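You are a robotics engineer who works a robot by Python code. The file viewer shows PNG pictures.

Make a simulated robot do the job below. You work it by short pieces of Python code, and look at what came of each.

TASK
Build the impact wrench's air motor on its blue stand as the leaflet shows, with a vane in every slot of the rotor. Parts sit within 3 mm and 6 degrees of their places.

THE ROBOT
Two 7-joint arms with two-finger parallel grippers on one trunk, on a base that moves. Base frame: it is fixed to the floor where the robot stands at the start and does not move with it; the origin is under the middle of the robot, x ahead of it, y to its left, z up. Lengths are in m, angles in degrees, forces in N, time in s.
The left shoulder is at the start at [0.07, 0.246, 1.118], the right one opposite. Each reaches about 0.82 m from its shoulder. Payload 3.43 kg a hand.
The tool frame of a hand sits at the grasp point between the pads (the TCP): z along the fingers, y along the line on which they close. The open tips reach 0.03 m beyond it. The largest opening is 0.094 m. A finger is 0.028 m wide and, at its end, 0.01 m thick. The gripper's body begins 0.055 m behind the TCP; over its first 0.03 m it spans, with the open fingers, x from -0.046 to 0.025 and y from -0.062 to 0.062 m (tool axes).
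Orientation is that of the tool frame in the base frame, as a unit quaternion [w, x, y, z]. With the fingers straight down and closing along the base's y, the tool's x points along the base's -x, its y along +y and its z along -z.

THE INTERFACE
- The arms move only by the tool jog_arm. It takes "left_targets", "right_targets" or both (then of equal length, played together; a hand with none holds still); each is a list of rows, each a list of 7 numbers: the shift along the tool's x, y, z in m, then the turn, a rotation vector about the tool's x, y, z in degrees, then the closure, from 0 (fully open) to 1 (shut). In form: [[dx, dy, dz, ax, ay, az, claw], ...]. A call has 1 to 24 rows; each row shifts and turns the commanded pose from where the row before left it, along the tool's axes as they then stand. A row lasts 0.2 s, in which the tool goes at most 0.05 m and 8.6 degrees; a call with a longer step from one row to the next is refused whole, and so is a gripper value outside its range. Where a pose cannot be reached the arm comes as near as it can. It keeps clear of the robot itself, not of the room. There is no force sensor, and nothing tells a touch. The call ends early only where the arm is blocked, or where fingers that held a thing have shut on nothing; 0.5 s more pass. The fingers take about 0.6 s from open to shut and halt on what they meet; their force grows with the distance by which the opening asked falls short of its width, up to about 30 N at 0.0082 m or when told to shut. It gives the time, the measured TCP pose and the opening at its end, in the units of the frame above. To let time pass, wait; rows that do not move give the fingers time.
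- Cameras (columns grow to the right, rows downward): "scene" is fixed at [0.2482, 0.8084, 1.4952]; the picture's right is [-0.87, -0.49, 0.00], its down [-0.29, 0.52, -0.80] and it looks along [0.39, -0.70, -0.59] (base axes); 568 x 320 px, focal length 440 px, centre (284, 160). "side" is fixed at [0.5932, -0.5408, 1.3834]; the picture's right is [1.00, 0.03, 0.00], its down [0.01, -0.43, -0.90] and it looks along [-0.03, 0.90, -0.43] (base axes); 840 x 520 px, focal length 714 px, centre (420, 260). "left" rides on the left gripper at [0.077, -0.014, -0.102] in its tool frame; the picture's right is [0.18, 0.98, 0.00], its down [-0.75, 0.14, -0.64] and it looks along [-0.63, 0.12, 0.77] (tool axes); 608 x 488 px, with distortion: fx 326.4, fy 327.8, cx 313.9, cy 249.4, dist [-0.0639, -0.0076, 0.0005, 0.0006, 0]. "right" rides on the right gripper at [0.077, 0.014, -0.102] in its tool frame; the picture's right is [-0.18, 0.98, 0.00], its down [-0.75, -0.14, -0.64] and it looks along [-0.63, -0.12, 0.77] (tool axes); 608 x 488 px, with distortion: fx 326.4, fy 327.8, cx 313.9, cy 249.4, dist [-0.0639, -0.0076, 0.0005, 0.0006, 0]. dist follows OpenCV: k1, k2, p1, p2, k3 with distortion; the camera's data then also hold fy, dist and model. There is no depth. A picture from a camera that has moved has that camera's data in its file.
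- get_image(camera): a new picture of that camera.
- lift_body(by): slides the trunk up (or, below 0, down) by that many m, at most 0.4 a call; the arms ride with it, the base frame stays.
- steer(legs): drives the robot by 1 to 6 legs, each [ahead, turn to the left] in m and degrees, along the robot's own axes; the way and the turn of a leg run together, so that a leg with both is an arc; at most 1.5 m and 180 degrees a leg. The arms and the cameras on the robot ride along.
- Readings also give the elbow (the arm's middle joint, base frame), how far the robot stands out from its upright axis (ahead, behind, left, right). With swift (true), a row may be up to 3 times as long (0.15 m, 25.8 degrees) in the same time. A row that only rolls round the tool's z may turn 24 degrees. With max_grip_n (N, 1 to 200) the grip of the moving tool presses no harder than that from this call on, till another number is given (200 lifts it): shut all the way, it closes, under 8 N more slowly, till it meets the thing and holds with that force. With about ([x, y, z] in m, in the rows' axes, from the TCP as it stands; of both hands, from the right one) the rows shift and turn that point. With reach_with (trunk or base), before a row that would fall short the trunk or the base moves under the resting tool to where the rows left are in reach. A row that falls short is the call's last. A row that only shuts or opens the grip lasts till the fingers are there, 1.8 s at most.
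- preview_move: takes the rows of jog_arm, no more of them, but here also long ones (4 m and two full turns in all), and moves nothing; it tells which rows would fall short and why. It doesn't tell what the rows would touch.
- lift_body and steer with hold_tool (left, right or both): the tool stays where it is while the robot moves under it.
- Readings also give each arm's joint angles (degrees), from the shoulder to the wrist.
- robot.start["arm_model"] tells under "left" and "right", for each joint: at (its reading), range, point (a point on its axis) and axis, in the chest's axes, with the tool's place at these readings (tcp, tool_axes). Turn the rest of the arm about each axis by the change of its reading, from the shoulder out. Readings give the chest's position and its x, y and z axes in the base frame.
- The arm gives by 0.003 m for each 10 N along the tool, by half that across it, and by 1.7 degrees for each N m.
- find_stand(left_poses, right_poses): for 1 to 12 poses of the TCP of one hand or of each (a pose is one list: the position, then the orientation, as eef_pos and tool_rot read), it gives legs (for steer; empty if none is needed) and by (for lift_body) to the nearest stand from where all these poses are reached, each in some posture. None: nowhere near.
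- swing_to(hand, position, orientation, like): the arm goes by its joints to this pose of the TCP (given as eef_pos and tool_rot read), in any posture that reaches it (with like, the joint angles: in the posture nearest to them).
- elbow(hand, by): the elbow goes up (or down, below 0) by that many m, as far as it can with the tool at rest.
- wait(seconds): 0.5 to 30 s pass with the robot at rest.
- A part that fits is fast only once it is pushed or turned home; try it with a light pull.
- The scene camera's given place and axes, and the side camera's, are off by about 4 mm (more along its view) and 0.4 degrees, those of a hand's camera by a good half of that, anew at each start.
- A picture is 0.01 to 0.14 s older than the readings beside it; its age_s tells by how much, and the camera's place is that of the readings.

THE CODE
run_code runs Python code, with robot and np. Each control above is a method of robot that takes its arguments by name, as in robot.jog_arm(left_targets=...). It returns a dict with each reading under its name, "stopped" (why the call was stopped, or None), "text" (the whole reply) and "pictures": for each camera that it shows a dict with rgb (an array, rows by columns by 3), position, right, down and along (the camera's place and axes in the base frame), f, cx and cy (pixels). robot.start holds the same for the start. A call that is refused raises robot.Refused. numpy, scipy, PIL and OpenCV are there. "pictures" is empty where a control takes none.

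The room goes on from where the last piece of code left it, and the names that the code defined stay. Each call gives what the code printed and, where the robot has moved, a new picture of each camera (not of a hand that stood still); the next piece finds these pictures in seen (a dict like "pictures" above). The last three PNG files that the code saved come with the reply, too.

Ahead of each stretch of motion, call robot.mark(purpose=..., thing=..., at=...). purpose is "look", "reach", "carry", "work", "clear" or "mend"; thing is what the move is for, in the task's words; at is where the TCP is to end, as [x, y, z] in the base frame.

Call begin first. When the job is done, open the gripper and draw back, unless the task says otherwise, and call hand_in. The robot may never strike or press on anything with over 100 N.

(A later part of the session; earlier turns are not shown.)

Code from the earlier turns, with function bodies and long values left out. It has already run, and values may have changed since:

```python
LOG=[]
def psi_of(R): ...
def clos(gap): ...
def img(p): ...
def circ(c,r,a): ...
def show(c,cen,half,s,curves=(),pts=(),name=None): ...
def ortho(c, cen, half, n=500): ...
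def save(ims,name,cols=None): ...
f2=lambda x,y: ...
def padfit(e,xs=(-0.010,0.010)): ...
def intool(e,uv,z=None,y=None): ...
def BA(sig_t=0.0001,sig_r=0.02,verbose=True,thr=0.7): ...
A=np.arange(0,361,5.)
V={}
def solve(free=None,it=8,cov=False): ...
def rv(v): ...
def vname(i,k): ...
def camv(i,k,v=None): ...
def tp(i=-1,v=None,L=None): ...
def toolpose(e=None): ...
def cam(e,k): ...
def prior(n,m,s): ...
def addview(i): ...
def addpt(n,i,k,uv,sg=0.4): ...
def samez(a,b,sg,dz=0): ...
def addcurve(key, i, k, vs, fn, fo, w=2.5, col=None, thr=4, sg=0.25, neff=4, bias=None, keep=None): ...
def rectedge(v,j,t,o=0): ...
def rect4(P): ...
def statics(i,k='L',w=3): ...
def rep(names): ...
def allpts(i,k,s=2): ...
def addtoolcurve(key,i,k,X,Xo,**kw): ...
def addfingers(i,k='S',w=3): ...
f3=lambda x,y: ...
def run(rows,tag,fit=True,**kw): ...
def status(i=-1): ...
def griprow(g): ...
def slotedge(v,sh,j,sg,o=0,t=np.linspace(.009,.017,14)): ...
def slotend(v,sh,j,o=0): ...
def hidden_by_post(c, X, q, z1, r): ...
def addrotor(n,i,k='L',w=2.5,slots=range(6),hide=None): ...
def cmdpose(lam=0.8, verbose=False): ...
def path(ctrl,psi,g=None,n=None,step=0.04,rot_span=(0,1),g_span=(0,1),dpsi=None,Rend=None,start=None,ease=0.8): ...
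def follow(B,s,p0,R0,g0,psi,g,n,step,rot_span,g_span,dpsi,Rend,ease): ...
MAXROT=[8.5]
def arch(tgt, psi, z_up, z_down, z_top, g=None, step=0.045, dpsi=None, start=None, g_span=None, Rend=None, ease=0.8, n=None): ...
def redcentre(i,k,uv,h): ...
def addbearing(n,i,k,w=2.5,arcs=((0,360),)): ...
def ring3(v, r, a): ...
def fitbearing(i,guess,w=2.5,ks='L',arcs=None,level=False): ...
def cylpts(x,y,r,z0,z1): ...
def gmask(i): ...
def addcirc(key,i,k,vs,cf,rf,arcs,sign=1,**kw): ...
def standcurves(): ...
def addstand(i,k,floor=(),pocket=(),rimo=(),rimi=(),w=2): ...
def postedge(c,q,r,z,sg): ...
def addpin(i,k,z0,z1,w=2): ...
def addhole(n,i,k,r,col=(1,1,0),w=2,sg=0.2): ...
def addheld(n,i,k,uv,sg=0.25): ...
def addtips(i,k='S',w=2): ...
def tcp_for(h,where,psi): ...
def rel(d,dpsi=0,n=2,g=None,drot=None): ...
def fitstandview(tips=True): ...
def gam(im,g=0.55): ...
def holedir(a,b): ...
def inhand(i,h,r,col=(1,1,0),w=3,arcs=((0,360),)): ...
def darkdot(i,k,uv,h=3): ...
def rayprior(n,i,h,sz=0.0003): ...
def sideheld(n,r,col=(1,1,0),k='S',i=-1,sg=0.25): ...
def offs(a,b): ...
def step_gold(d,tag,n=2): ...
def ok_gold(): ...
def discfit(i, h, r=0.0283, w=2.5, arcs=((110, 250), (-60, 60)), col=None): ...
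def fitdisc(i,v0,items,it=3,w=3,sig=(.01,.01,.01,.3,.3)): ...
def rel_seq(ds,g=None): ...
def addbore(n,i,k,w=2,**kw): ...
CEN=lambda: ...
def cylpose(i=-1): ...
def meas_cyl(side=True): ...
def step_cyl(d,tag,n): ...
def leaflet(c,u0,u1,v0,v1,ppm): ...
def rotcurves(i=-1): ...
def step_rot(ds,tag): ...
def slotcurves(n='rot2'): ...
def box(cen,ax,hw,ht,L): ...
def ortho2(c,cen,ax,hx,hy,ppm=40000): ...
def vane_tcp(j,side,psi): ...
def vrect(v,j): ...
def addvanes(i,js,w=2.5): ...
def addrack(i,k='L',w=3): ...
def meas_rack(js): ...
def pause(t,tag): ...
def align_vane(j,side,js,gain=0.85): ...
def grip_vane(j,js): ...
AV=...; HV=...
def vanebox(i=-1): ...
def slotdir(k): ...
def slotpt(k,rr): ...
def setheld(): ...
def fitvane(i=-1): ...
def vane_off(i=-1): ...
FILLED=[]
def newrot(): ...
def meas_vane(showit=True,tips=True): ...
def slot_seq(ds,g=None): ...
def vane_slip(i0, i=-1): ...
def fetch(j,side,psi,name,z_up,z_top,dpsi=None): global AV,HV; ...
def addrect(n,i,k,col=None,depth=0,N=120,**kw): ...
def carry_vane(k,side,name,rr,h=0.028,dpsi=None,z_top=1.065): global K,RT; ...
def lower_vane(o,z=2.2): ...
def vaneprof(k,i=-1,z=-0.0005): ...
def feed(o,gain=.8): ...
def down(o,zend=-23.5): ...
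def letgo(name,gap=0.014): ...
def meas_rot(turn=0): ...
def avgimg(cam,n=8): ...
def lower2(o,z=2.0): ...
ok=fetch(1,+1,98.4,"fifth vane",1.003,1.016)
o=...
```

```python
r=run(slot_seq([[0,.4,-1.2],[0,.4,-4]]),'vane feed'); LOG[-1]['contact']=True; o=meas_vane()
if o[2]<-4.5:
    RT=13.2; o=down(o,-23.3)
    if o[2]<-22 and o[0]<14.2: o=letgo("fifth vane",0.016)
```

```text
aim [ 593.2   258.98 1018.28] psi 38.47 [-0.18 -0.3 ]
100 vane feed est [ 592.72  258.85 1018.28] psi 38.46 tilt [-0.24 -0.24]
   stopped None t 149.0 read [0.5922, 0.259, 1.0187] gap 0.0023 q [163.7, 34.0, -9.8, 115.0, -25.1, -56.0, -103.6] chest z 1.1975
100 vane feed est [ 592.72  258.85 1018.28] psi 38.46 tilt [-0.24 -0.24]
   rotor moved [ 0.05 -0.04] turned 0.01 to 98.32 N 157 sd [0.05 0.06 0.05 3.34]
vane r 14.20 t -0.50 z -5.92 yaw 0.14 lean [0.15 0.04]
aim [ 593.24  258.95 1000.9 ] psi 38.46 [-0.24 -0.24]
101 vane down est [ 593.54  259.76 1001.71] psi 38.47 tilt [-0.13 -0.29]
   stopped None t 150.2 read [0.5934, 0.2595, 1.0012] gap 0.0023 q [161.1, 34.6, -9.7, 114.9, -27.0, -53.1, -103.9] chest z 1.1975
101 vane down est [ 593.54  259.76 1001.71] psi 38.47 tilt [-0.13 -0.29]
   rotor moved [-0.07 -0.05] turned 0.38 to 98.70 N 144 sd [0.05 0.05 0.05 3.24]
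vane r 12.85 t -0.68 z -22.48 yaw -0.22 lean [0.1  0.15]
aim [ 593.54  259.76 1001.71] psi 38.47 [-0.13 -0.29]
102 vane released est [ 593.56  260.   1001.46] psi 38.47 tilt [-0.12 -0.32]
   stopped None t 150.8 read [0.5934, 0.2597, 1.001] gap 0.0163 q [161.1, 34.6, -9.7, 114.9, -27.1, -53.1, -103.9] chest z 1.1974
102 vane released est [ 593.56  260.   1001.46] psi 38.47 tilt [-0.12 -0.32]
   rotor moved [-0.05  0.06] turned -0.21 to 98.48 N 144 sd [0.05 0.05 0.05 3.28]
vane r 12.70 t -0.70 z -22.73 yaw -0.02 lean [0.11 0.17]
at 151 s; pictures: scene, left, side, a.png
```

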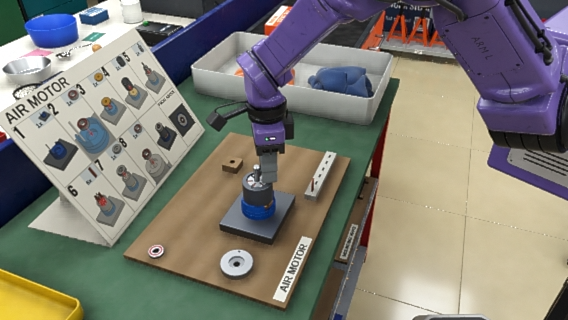

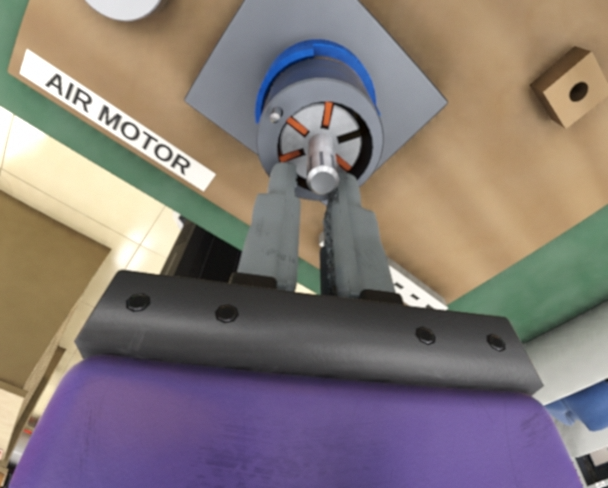

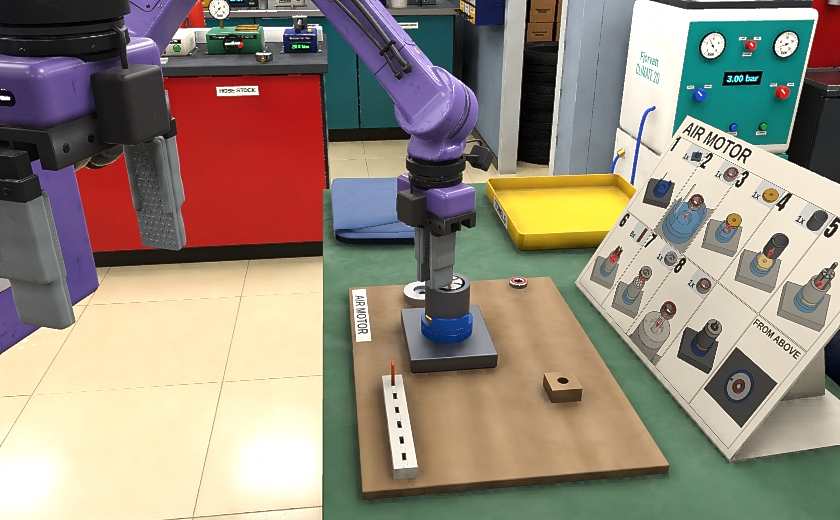

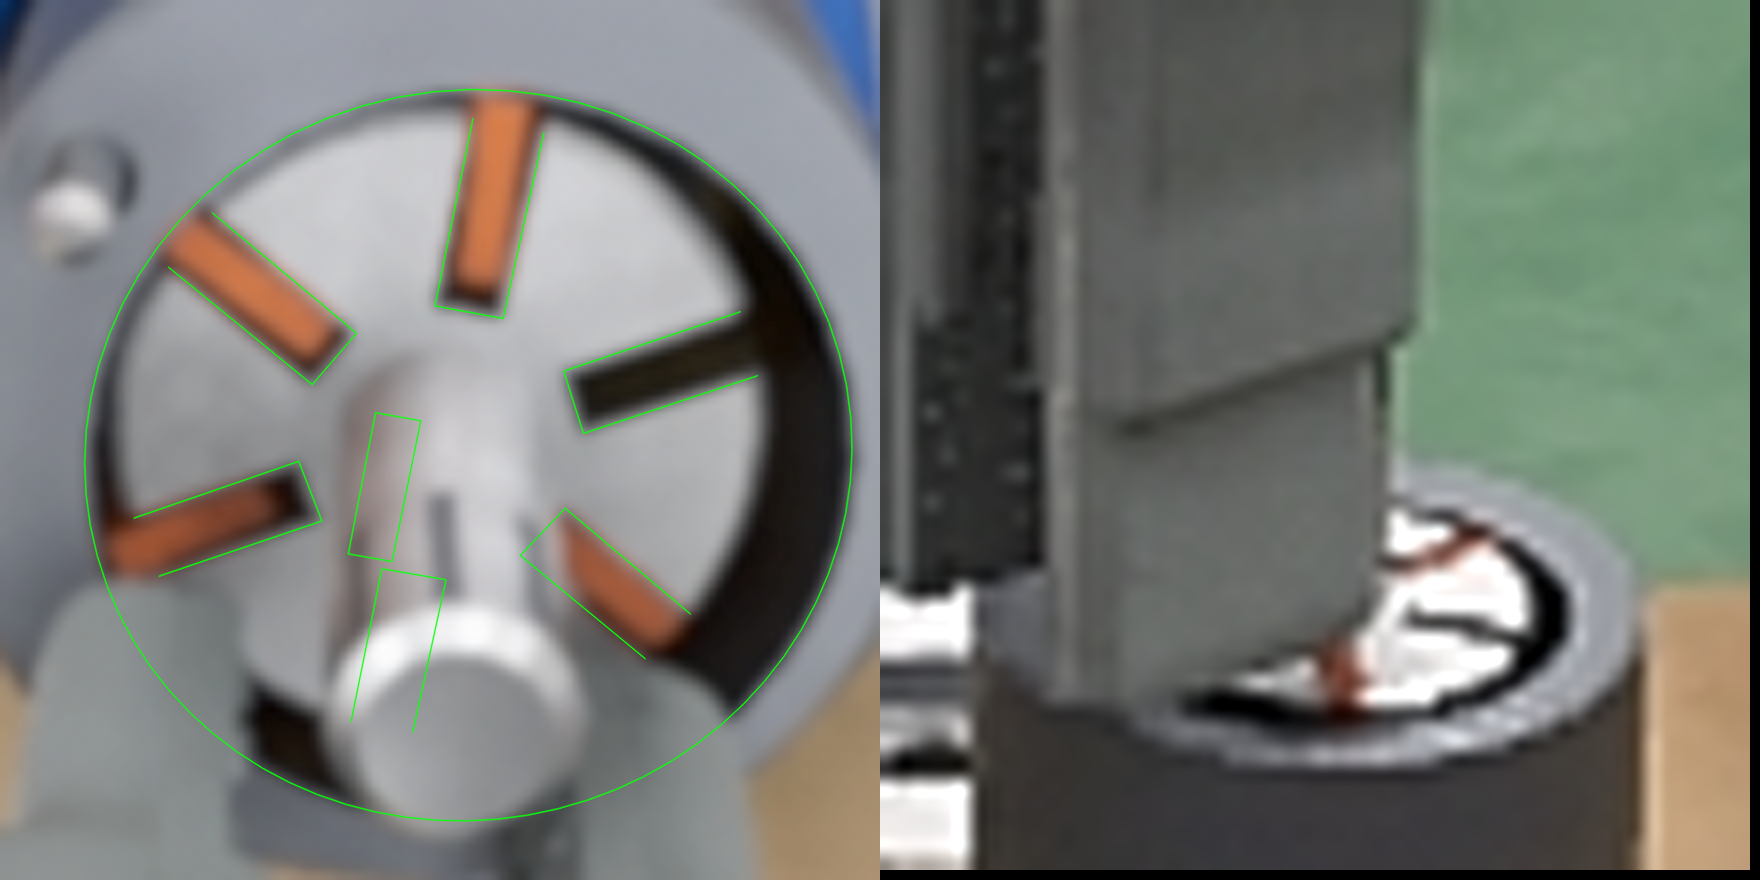

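```python
ok=fetch(0,+1,98.4,"sixth vane",1.007,1.02); print(ok,HV,AV)
if ok:
    o=carry_vane(4,+1,"sixth vane",13.8,z_top=1.068); ym,xo=fitvane()
    for k in FILLED: print(k,vaneprof(k)[:2])
```

```text
aim [546.4  154.26 932.2 ] psi 98.59 [ 0.05 -0.13]
103 at vane 0 est [546.16 154.12 931.21] psi 98.43 tilt [0.13 0.28]
   stopped None t 154.0 read [0.5459, 0.1532, 0.9318] gap 0.0189 q [146.3, 7.0, -2.7, 123.7, -5.4, -26.2, -55.0] chest z 1.1975
103 at vane 0 est [546.16 154.03 931.27] psi 98.45 tilt [0.12 0.28]
vane in tool [ 9.03  0.39 17.6 ]
aim [546.16 154.03 931.27] psi 98.45 [0.12 0.28]
104 grip vane 0 est [546.4  154.16 930.99] psi 98.45 tilt [0.12 0.28]
   stopped None t 155.1 read [0.5461, 0.1532, 0.9316] gap 0.0021 q [146.3, 7.0, -2.7, 123.6, -5.4, -26.2, -55.0] chest z 1.1975
104 grip vane 0 est [546.47 154.06 931.09] psi 98.48 tilt [0.08 0.26]
vane in tool [ 9.05  0.1  17.42]
True [ 0.009  -0.0001  0.0174] [-0.0043  0.      1.    ]
aim [ 632.44  264.17 1052.92] psi 158.52 [-0.21  0.18]
105 vane over slot est [ 630.63  264.79 1053.87] psi 158.48 tilt [-0.2  -0.25]
   stopped None t 158.3 read [0.6311, 0.2647, 1.0542] gap 0.0022 q [154.2, 6.7, -22.1, 105.0, 20.5, -57.2, -17.6] chest z 1.1975
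105 vane over slot est [ 630.63  264.79 1053.87] psi 158.48 tilt [-0.2  -0.25]
   rotor moved [-0.11  0.27] turned -0.12 to 98.36 N 158 sd [0.06 0.06 0.05 3.33]
vane r 12.54 t -0.70 z 29.29 yaw 0.11 lean [ 0.16 -0.31]
vane y -1.33..1.25 mid -0.04; end x off 0.08
5 (np.float64(9.5), np.float64(18.75))
0 (np.float64(8.75), np.float64(18.000000000000004))
1 (np.float64(10.5), np.float64(20.25))
3 (np.float64(9.000000000000002), np.float64(18.75))
2 (np.float64(9.25), np.float64(23.25))
at 158 s; pictures: scene, left, side, a.png
```

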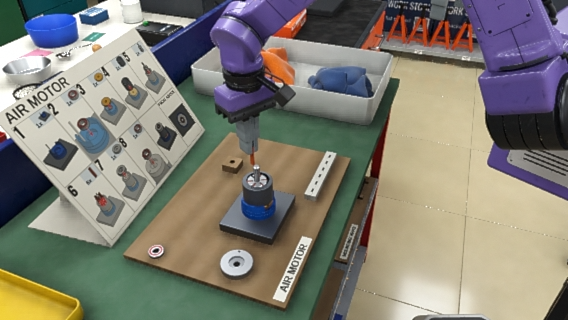

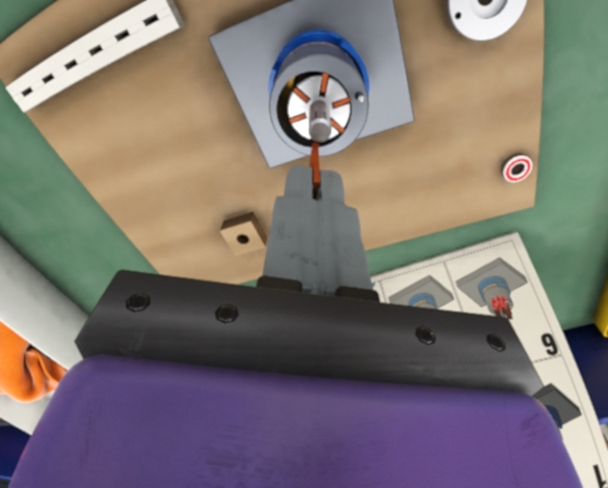

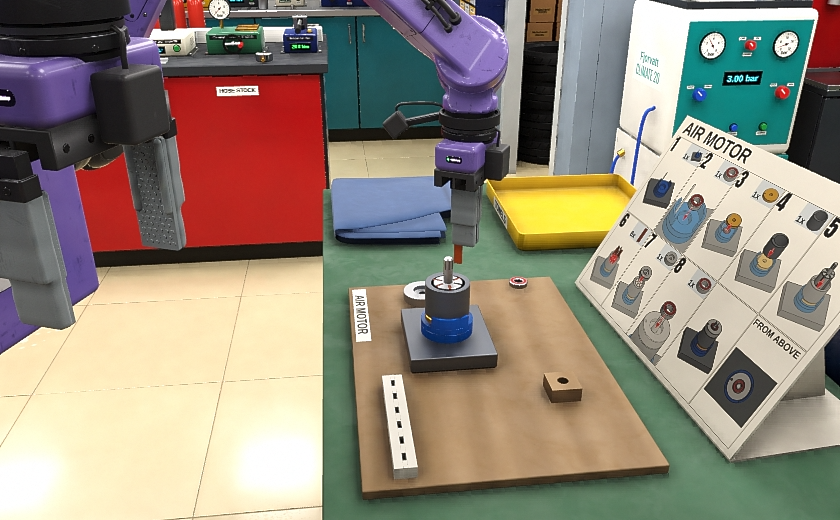

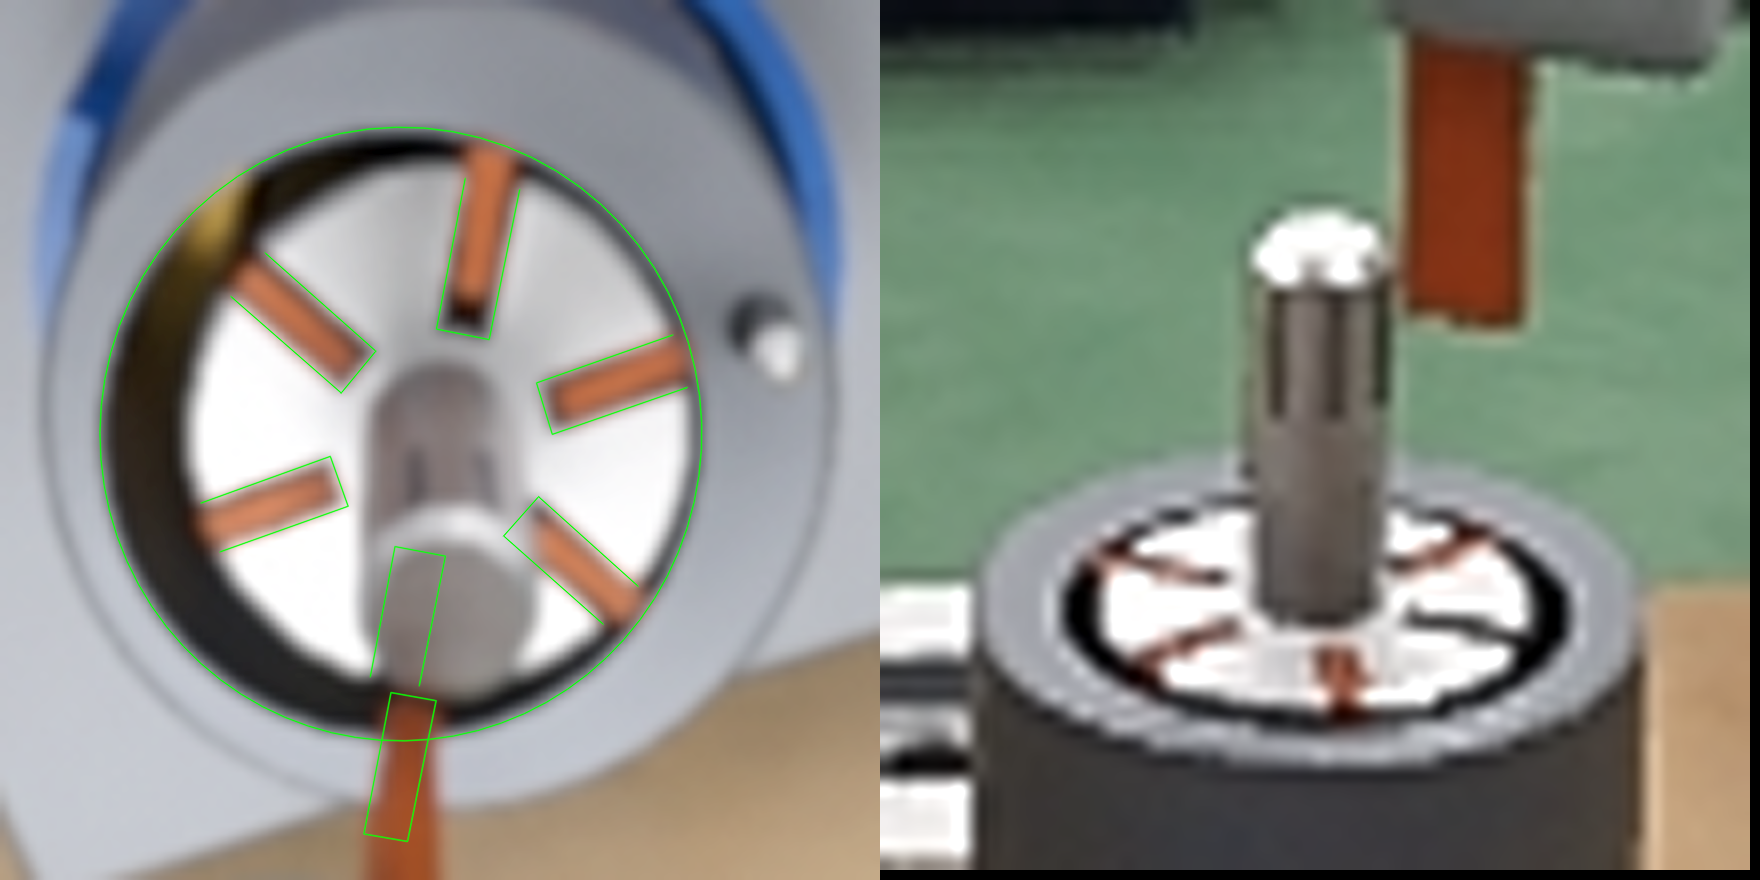

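```python
RT=14.1; o=lower2(o)
if abs(o[1])<1.3 and 12.6<o[0]<15.2 and o[2]>0.5:
    RT=13.9; o=feed(o,.65)
```

```text
aim [ 631.57  264.7  1026.58] psi 158.36 [-0.2  -0.25]
106 vane at slot est [ 633.04  263.55 1025.68] psi 158.39 tilt [-0.23 -0.23]
   stopped None t 159.6 read [0.633, 0.2635, 1.0253] gap 0.0022 q [150.5, 7.8, -21.2, 104.9, 19.6, -52.7, -19.1] chest z 1.1975
106 vane at slot est [ 633.04  263.55 1025.68] psi 158.39 tilt [-0.23 -0.23]
   rotor moved [-0.02  0.05] turned -0.01 to 98.36 N 157 sd [0.05 0.05 0.05 2.89]
vane r 15.24 t -0.97 z 1.10 yaw 0.03 lean [ 0.12 -0.3 ]
at 160 s; pictures: scene, left, side, a.png
```

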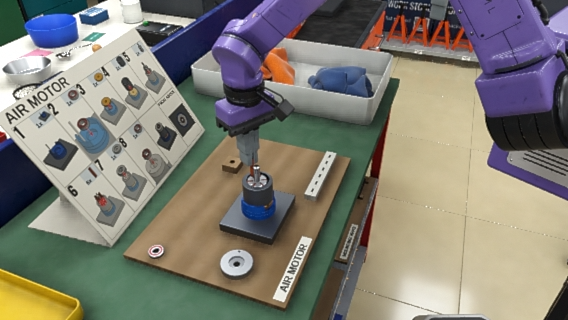

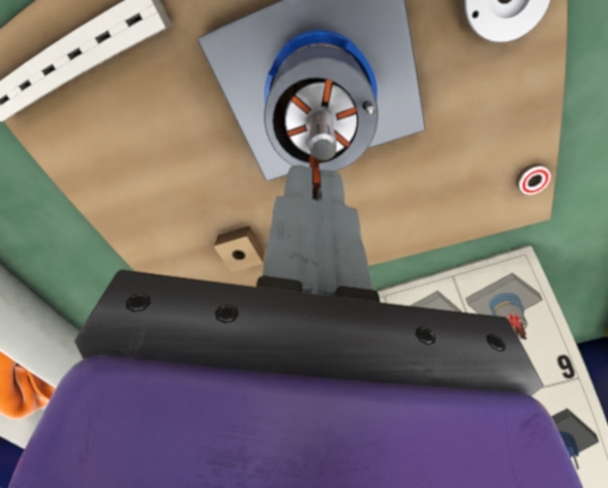

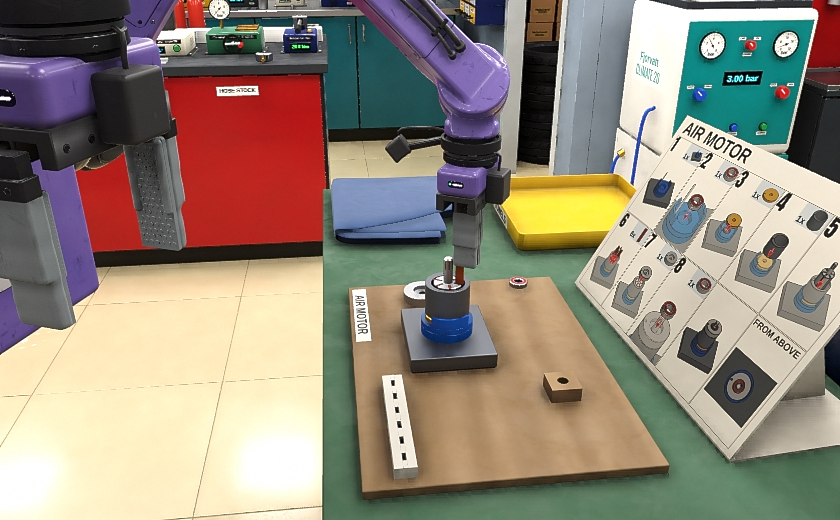

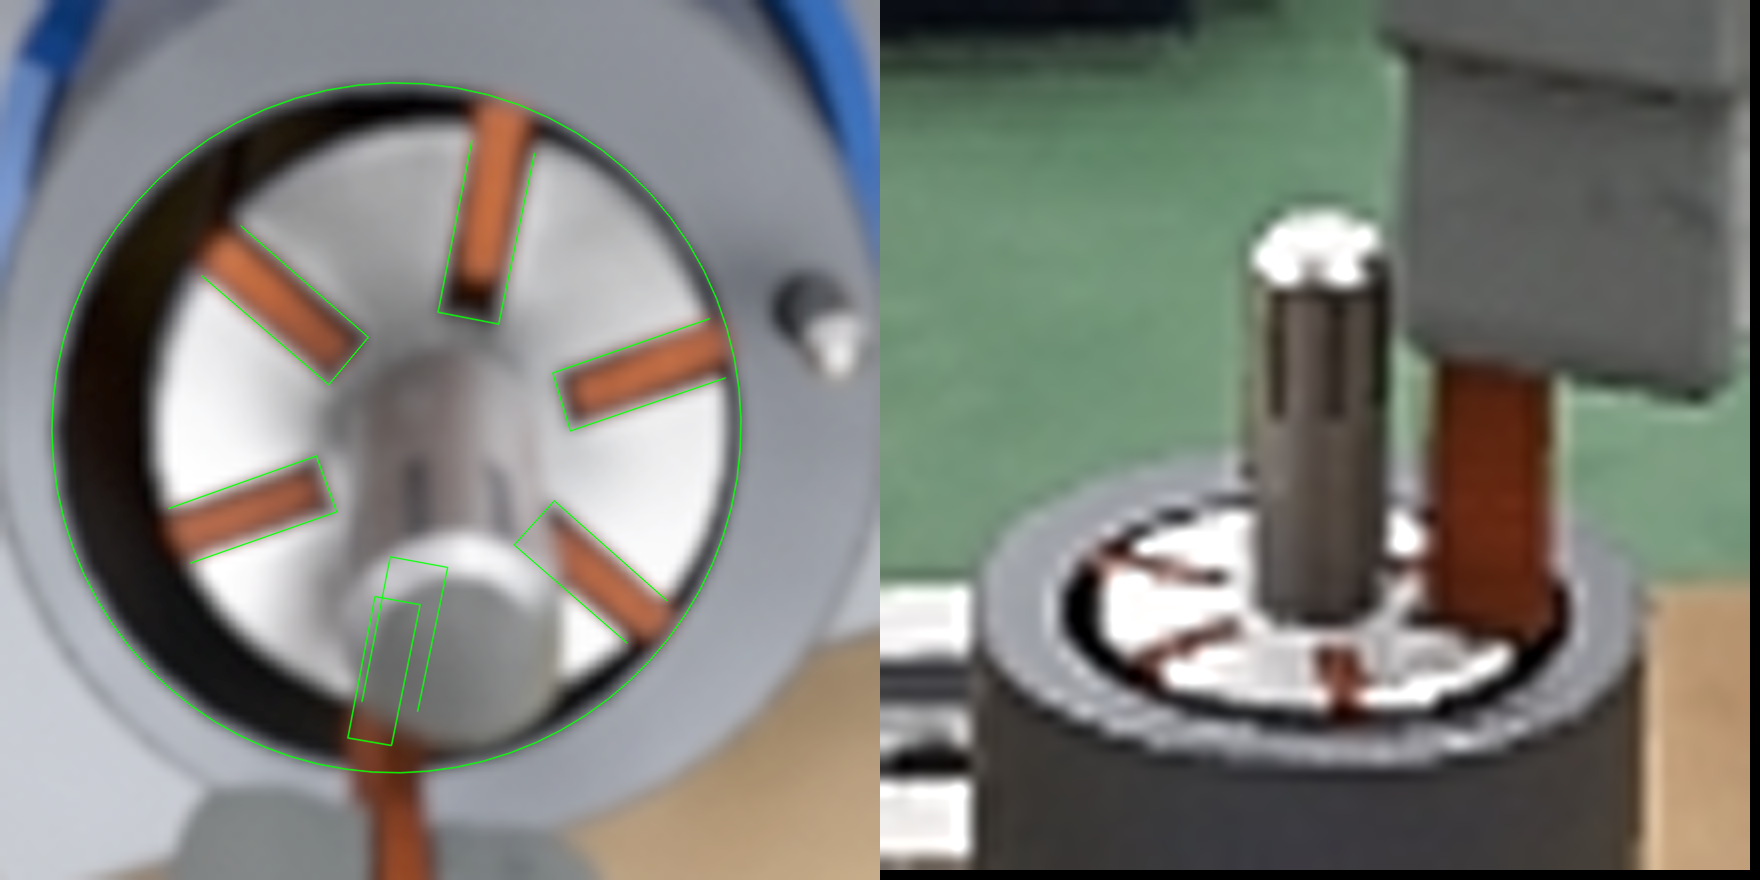

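```python
RT=13.9; o=feed(o,.8)
if o[2]<-2.0 and abs(o[1])<0.7:
    RT=13.2; o=down(o,-23.0)
    if o[2]<-21.5 and o[0]<14.2: o=letgo("sixth vane",0.016)
```

```text
aim [ 632.39  264.63 1022.18] psi 158.39 [-0.23 -0.23]
107 vane feed est [ 632.32  265.23 1023.6 ] psi 158.36 tilt [-0.22 -0.25]
   stopped None t 160.5 read [0.6332, 0.2649, 1.022] gap 0.0022 q [150.4, 8.1, -21.4, 105.0, 19.4, -52.4, -19.4] chest z 1.1975
107 vane feed est [ 632.32  265.23 1023.6 ] psi 158.36 tilt [-0.22 -0.25]
   rotor moved [ 0.   -0.04] turned 0.01 to 98.37 N 158 sd [0.05 0.05 0.05 2.86]
vane r 13.96 t 0.34 z -0.98 yaw -0.01 lean [ 0.14 -0.31]
at 160 s; pictures: scene, side, a.png
```

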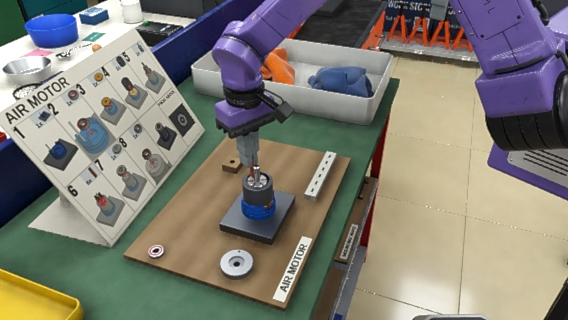

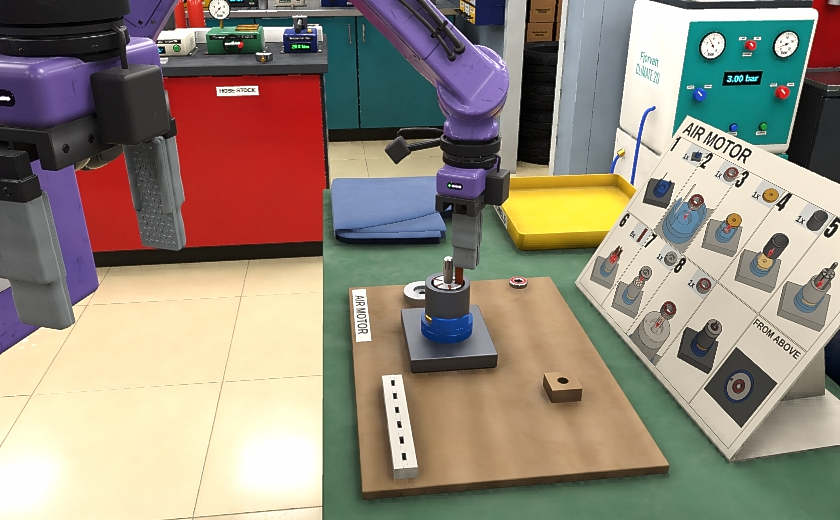

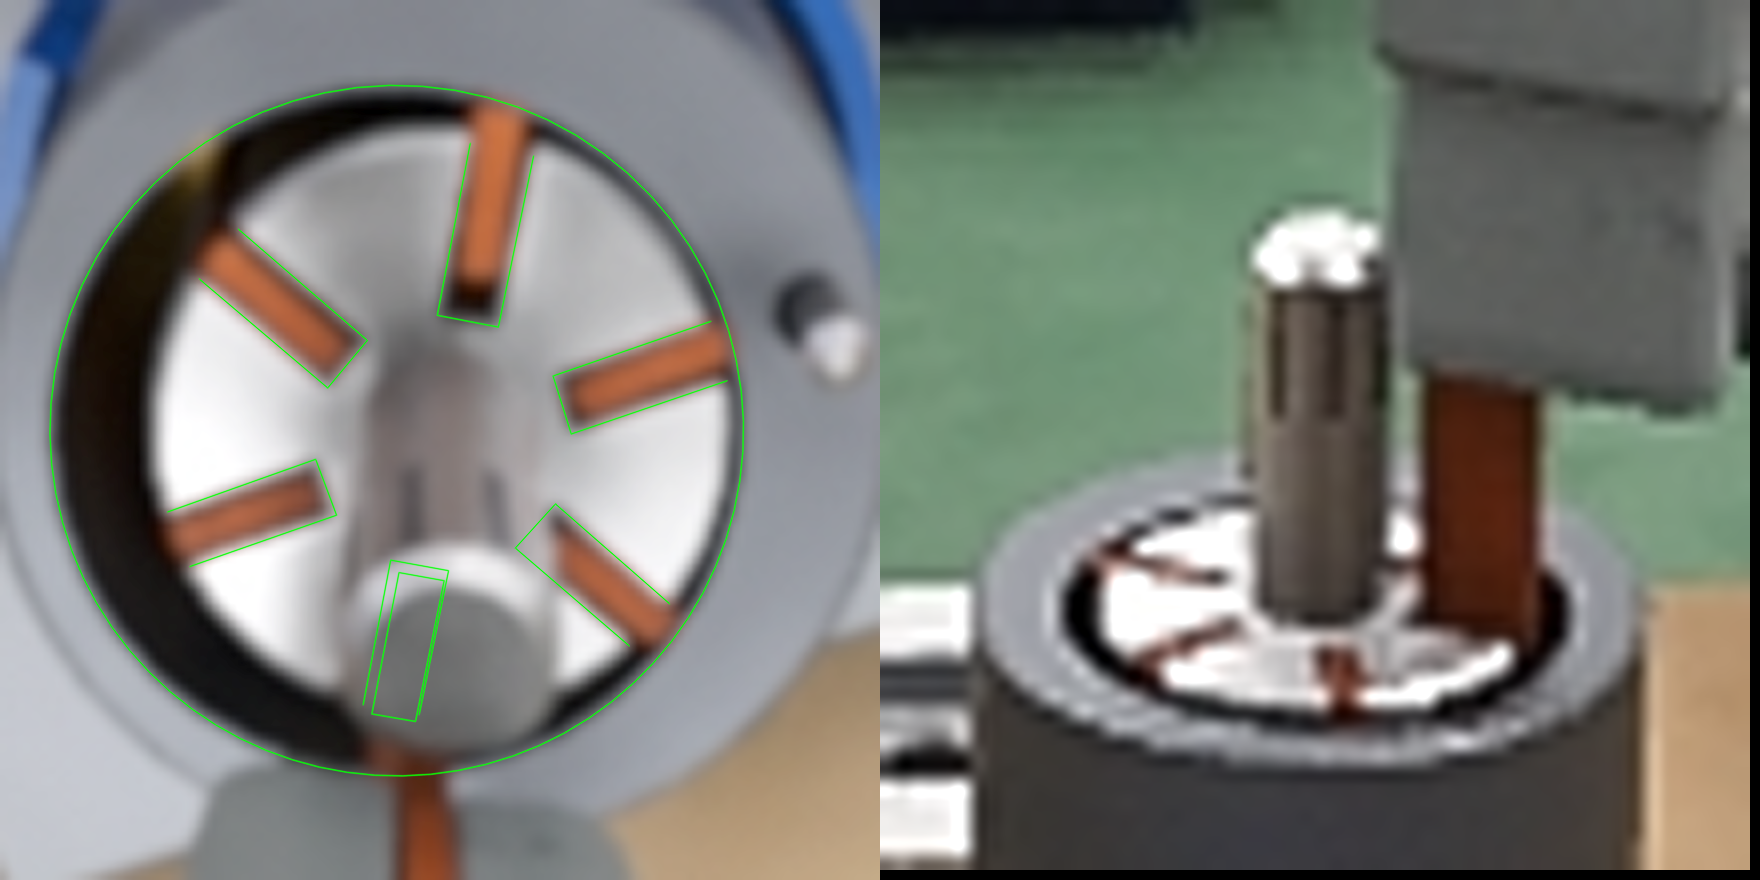

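```python
r=run(slot_seq([[0,-.7,0],[0,-.7,-1.8]]),'vane feed'); LOG[-1]['contact']=True; o=meas_vane()
if o[2]<-2.4 and abs(o[1])<0.8:
    RT=13.2; o=down(o,-23.0)
    if o[2]<-21.5 and o[0]<14.2: o=letgo("sixth vane",0.016)
```

```text
aim [ 632.06  264.57 1021.8 ] psi 158.36 [-0.22 -0.25]
108 vane feed est [ 632.22  264.2  1020.28] psi 158.36 tilt [-0.16 -0.17]
   stopped None t 161.2 read [0.6322, 0.2637, 1.0203] gap 0.0022 q [150.0, 8.1, -21.2, 105.2, 19.3, -51.6, -19.5] chest z 1.1975
108 vane feed est [ 632.22  264.2  1020.28] psi 158.36 tilt [-0.16 -0.17]
   rotor moved [ 0.01 -0.02] turned -0.04 to 98.33 N 158 sd [0.05 0.05 0.05 2.81]
vane r 14.25 t -0.52 z -4.31 yaw 0.03 lean [ 0.16 -0.21]
aim [ 631.85  264.6  1001.59] psi 158.36 [-0.16 -0.17]
109 vane down est [ 631.97  265.42 1001.12] psi 158.36 tilt [-0.21 -0.25]
   stopped None t 162.5 read [0.6321, 0.2658, 1.001] gap 0.0022 q [147.6, 9.1, -20.8, 105.2, 18.6, -48.7, -20.7] chest z 1.1975
109 vane down est [ 631.97  265.42 1001.12] psi 158.36 tilt [-0.21 -0.25]
   rotor moved [0.03 0.19] turned 0.35 to 98.68 N 154 sd [0.05 0.05 0.05 2.58]
vane r 13.59 t 0.15 z -23.46 yaw -0.31 lean [ 0.14 -0.31]
aim [ 631.97  265.42 1001.12] psi 158.36 [-0.21 -0.25]
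110 vane released est [ 632.1   265.52 1001.88] psi 158.35 tilt [-0.25 -0.26]
   stopped None t 163.1 read [0.6316, 0.2651, 1.0017] gap 0.0164 q [147.7, 9.1, -20.8, 105.2, 18.6, -48.8, -20.6] chest z 1.1975
110 vane released est [ 632.1   265.52 1001.88] psi 158.35 tilt [-0.25 -0.26]
   rotor moved [ 0.06 -0.02] turned 0.00 to 98.68 N 153 sd [0.05 0.05 0.05 2.7 ]
vane r 13.58 t 0.28 z -22.70 yaw -0.33 lean [ 0.11 -0.33]
at 163 s; pictures: scene, left, side, a.png
```

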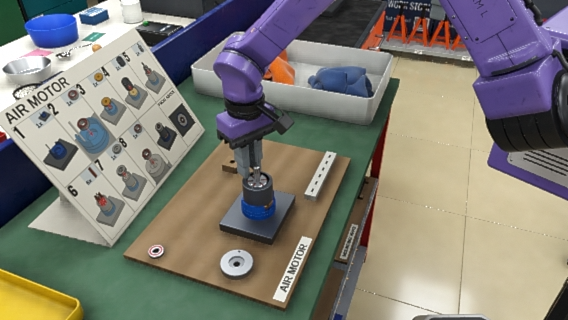

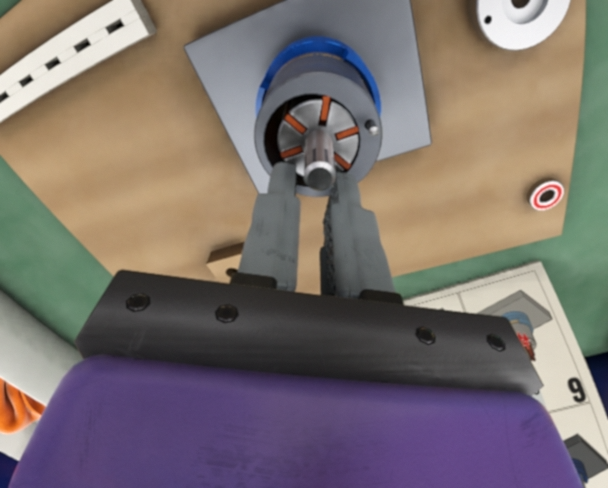

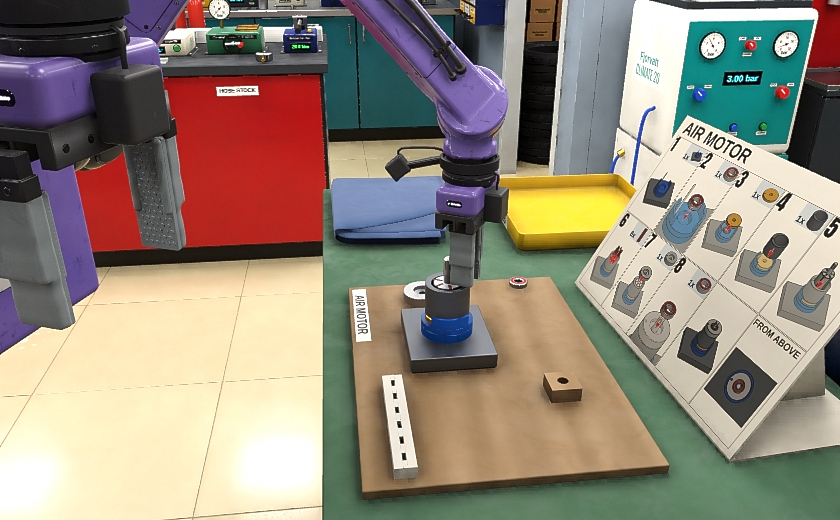

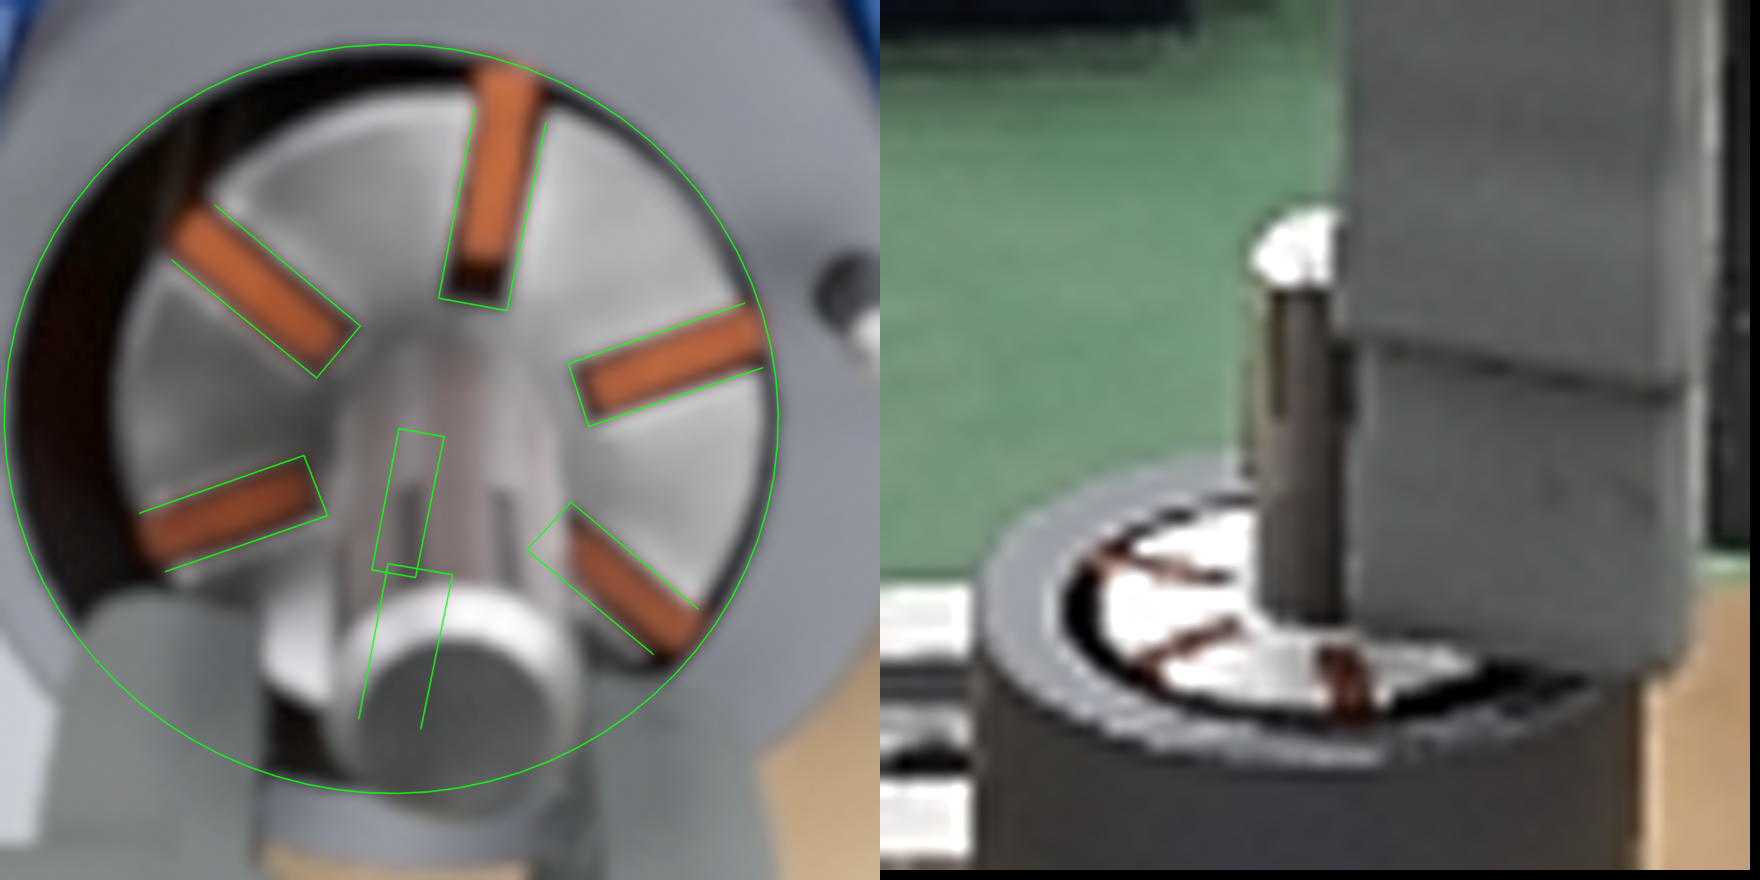

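```python
print({k:V[k] for k in V if 'white' in k}, holedir('white','whiteh'))
print([(i,e['tag'],int(psi_of(tp(i)[1]))) for i,e in enumerate(LOG) if 3<i<42])
save([gam(ortho(camv(i,'L'),V['white'],.036,560),1.3) for i in(76,80,84)],'a.png',3)
```

```text
{'whiteh': array([0.5854, 0.3793, 0.8847]), 'white': array([0.5761, 0.4011, 0.8843])} 293.2087937834731
[(4, 'grip brgB', 129), (5, 'brgB over pocket', 124), (6, 'at brgB again', 124), (7, 'grip brgB again', 124), (8, 'lift brgB', 124), (9, 'brgB over stand', 98), (10, 'brgB at mouth', 98), (11, 'brgB at mouth 2', 98), (12, 'brgB in mouth', 98), (13, 'brgB released', 98), (14, 'at gold', 158), (15, 'grip gold', 158), (16, 'lift gold', 158), (17, 'gold over pin', 98), (18, 'gold at pin', 98), (19, 'gold at pin 2', 98), (20, 'gold at pin 3', 98), (21, 'gold on pin', 98), (22, 'gold down 1', 98), (23, 'gold down 2', 98), (24, 'gold seated', 98), (25, 'gold levelled', 98), (26, 'gold in rim', 98), (27, 'gold low', 98), (28, 'gold released', 98), (29, 'at cyl', 129), (30, 'grip cyl', 129), (31, 'cyl over pin', 98), (32, 'cyl at pin', 98), (33, 'cyl on pin', 98), (34, 'cyl down 1', 98), (35, 'cyl down 2', 98), (36, 'cyl in rim', 98), (37, 'cyl ease', 98), (38, 'cyl seated', 98), (39, 'cyl released', 98), (40, 'at rotor', 97), (41, 'grip rotor', 98)]
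at 163 s; pictures: a.png
```

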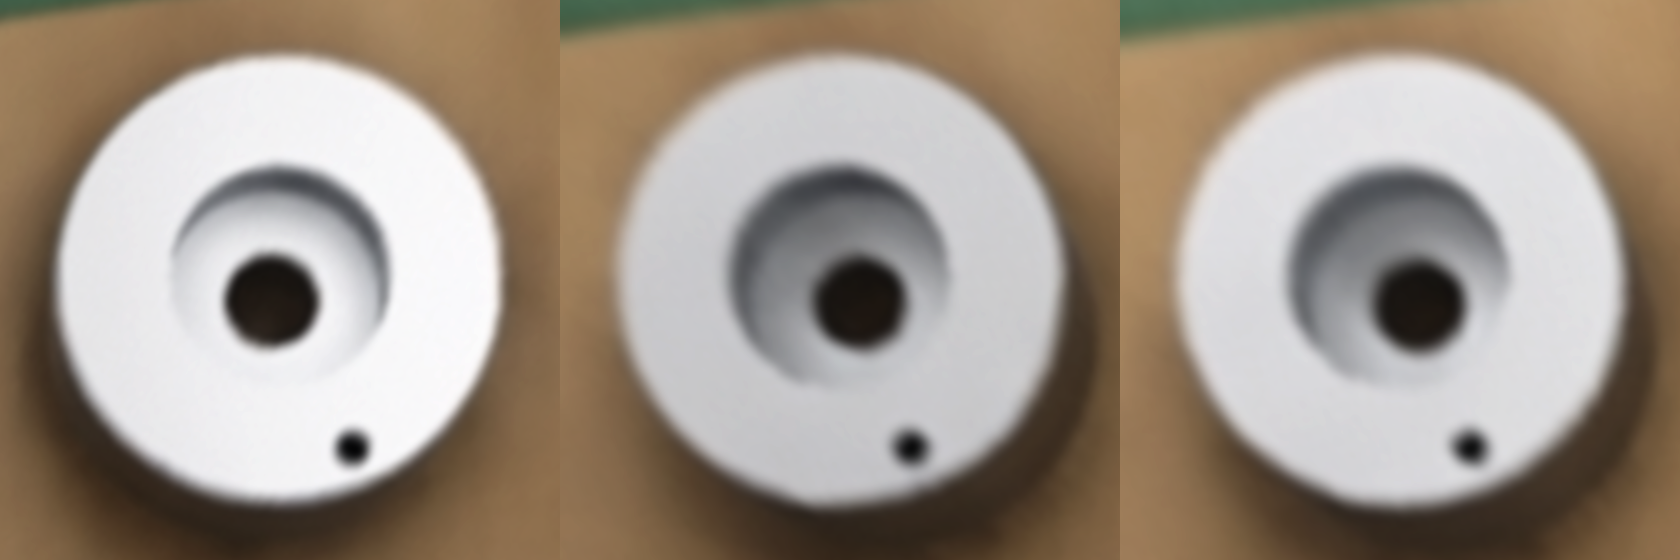

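```python
V['whitec']=V['white']-[0,0,.007]; prior('whitec',V['whitec'],[.003,.003,.003])
for it in range(2):
    for i in (76,77,80,83,84,81,79):
        try:
            addhole('whiteh',i,'L',.0023,(1,1,1),2)
            if i not in(81,79): addhole('whitec',i,'L',.0063,(1,1,1),3); addhole('white',i,'L',.029,(0,0,-1),2)
        except Exception as e: print(i,e)
    solve(['white','whiteh','whitec'])
print(V['white'],V['whitec'],V['whiteh'],holedir('whitec','whiteh'),np.linalg.norm((V['whiteh']-V['whitec'])[:2]))
print(V['pintip'],V['pin'],V['rot2'],np.linalg.norm(V['pintip'][:2]-V['rot2'][:2]))
tgt=np.array([*V['white'][:2],0.9035])
rows=arch(tgt,113.2,1.032,0.95,1.048,g=clos(0.074),step=0.045,ease=1); print(len(rows),robot.preview_move(left_targets=rows)['text'],MAXROT)
```

```text
whiteh [-0.11 -0.04  0.  ] r 1.85 res 0.01 n 90
whitec [0.24 0.98 0.  ] r 6.04 res 0.06 n 90
white [-0.14  0.09  0.  ] r 28.67 res 0.12 n 90
whiteh [0.05 0.   0.  ] r 1.84 res 0.06 n 90
whitec [0.3  1.05 0.  ] r 6.05 res 0.07 n 90
white [-0.04  0.16  0.  ] r 28.68 res 0.08 n 90
whiteh [0.01 0.   0.  ] r 1.78 res 0.01 n 90
whitec [-0.67  1.1   0.  ] r 5.93 res 0.08 n 90
white [ 0.09 -0.02  0.  ] r 28.78 res 0.18 n 90
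whiteh [-0.03 -0.05  0.  ] r 1.78 res 0.08 n 90
whitec [-0.67  1.04  0.  ] r 5.91 res 0.08 n 90
white [0.14 0.   0.  ] r 28.76 res 0.18 n 90
whiteh [-0.08 -0.04  0.  ] r 1.74 res 0.08 n 90
whitec [-0.72  1.1   0.  ] r 5.89 res 0.01 n 90
white [ 0.13 -0.08  0.  ] r 28.85 res 0.19 n 90
whiteh [ 0.17 -0.19  0.  ] r 2.02 res 0.00 n 90
whiteh [ 0.14 -0.2   0.  ] r 2.04 res 0.00 n 90
whiteh [-0.12  0.05  0.  ] r 1.85 res 0.01 n 90
whitec [-0.02 -0.02  0.  ] r 6.01 res 0.06 n 90
white [-0.1   0.03  0.  ] r 28.69 res 0.12 n 90
whiteh [0.04 0.09 0.  ] r 1.84 res 0.06 n 90
whitec [0.04 0.06 0.  ] r 6.01 res 0.07 n 90
white [0.01 0.1  0.  ] r 28.69 res 0.09 n 90
whiteh [-0.02  0.09  0.  ] r 1.77 res 0.01 n 90
whitec [0.02 0.03 0.  ] r 5.89 res 0.08 n 90
white [ 0.04 -0.07  0.  ] r 28.80 res 0.18 n 90
whiteh [-0.05  0.04  0.  ] r 1.78 res 0.08 n 90
whitec [ 0.03 -0.03  0.  ] r 5.87 res 0.08 n 90
white [ 0.1  -0.06  0.  ] r 28.77 res 0.17 n 90
whiteh [-0.11  0.04  0.  ] r 1.74 res 0.08 n 90
whitec [-0.04 -0.05  0.  ] r 5.85 res 0.01 n 90
white [ 0.08 -0.13  0.  ] r 28.87 res 0.20 n 90
whiteh [ 0.15 -0.12  0.  ] r 2.01 res 0.00 n 90
whiteh [ 0.12 -0.12  0.  ] r 2.04 res 0.00 n 90
[0.5761 0.4012 0.8842] [0.5761 0.4013 0.8788] [0.5854 0.3792 0.8847] 292.9652903111121 0.023987400481299145
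[0.6066 0.2972 0.9749] [0.6066 0.2972 0.9736] [0.6108 0.2731 0.9642 1.7222] 0.02439381983142868
11 every row is in reach [8.5]
at 163 s; pictures: scene, side
```

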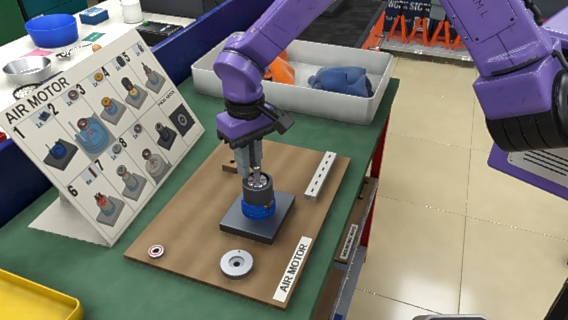

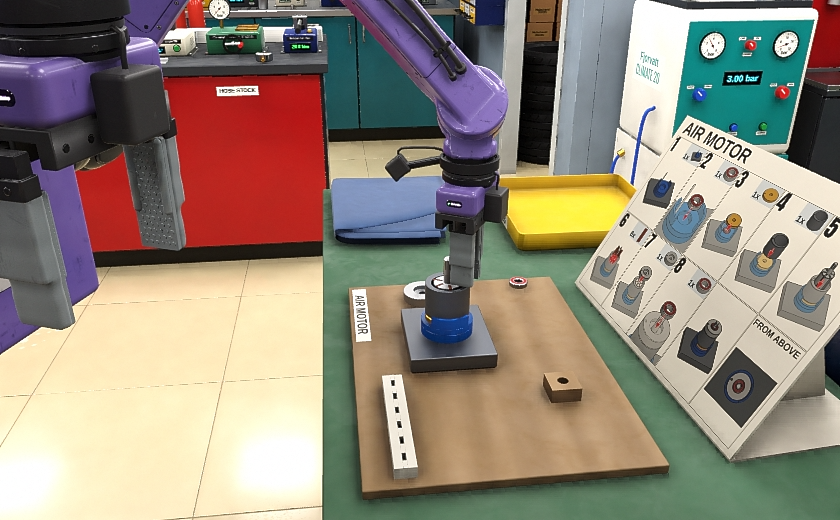

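```python
tgt=np.array([*V['white'][:2],0.9042]); robot.mark(purpose="reach",thing="front plate",at=[float(x) for x in tgt])
rows=arch(tgt,113.0,1.032,0.95,1.048,g=clos(0.074),step=0.04,ease=1)
r=run(rows,'at white'); n=vname(-1,'L')
addhole('whitec',-1,'L',.0062,(1,1,1),4); addhole('whiteh',-1,'L',.0021,(1,1,1),3); solve([n]); status()
p,R=tp(); print([(R.T@(V[k]-p)*1e3).round(2) for k in('white','whitec','whiteh')])
save([show(camv(-1,'L'),V['white'],85,5,[circ(V['white'],.029,A),circ(V['whitec'],.0063,A),circ(V['whiteh'],.0022,A)]),show(camv(-1,'S'),[.6103,.2727,.975],29,15)],'a.png',2)
```

```text
aim [576.54 401.28 904.12] psi 112.98 [-0.03 -0.18]
111 at white est [576.24 401.67 905.91] psi 112.78 tilt [0.03 0.23]
   stopped None t 166.0 read [0.5762, 0.4023, 0.907] gap 0.0745 q [147.8, 36.6, -29.7, 105.6, -12.3, -34.3, -69.9] chest z 1.1964
whitec [-0.07 -0.25  0.  ] r 6.13 res 0.04 n 90
whiteh [-0.18 -0.23  0.  ] r 2.00 res 0.00 n 90
111 at white est [576.33 401.79 905.98] psi 112.79 tilt [-0.01  0.22]
[array([-0.5 , -0.49, 21.81]), array([-0.44, -0.44, 27.22]), array([-24.41,  -0.36,  21.19])]
at 166 s; pictures: scene, left, side, a.png
```

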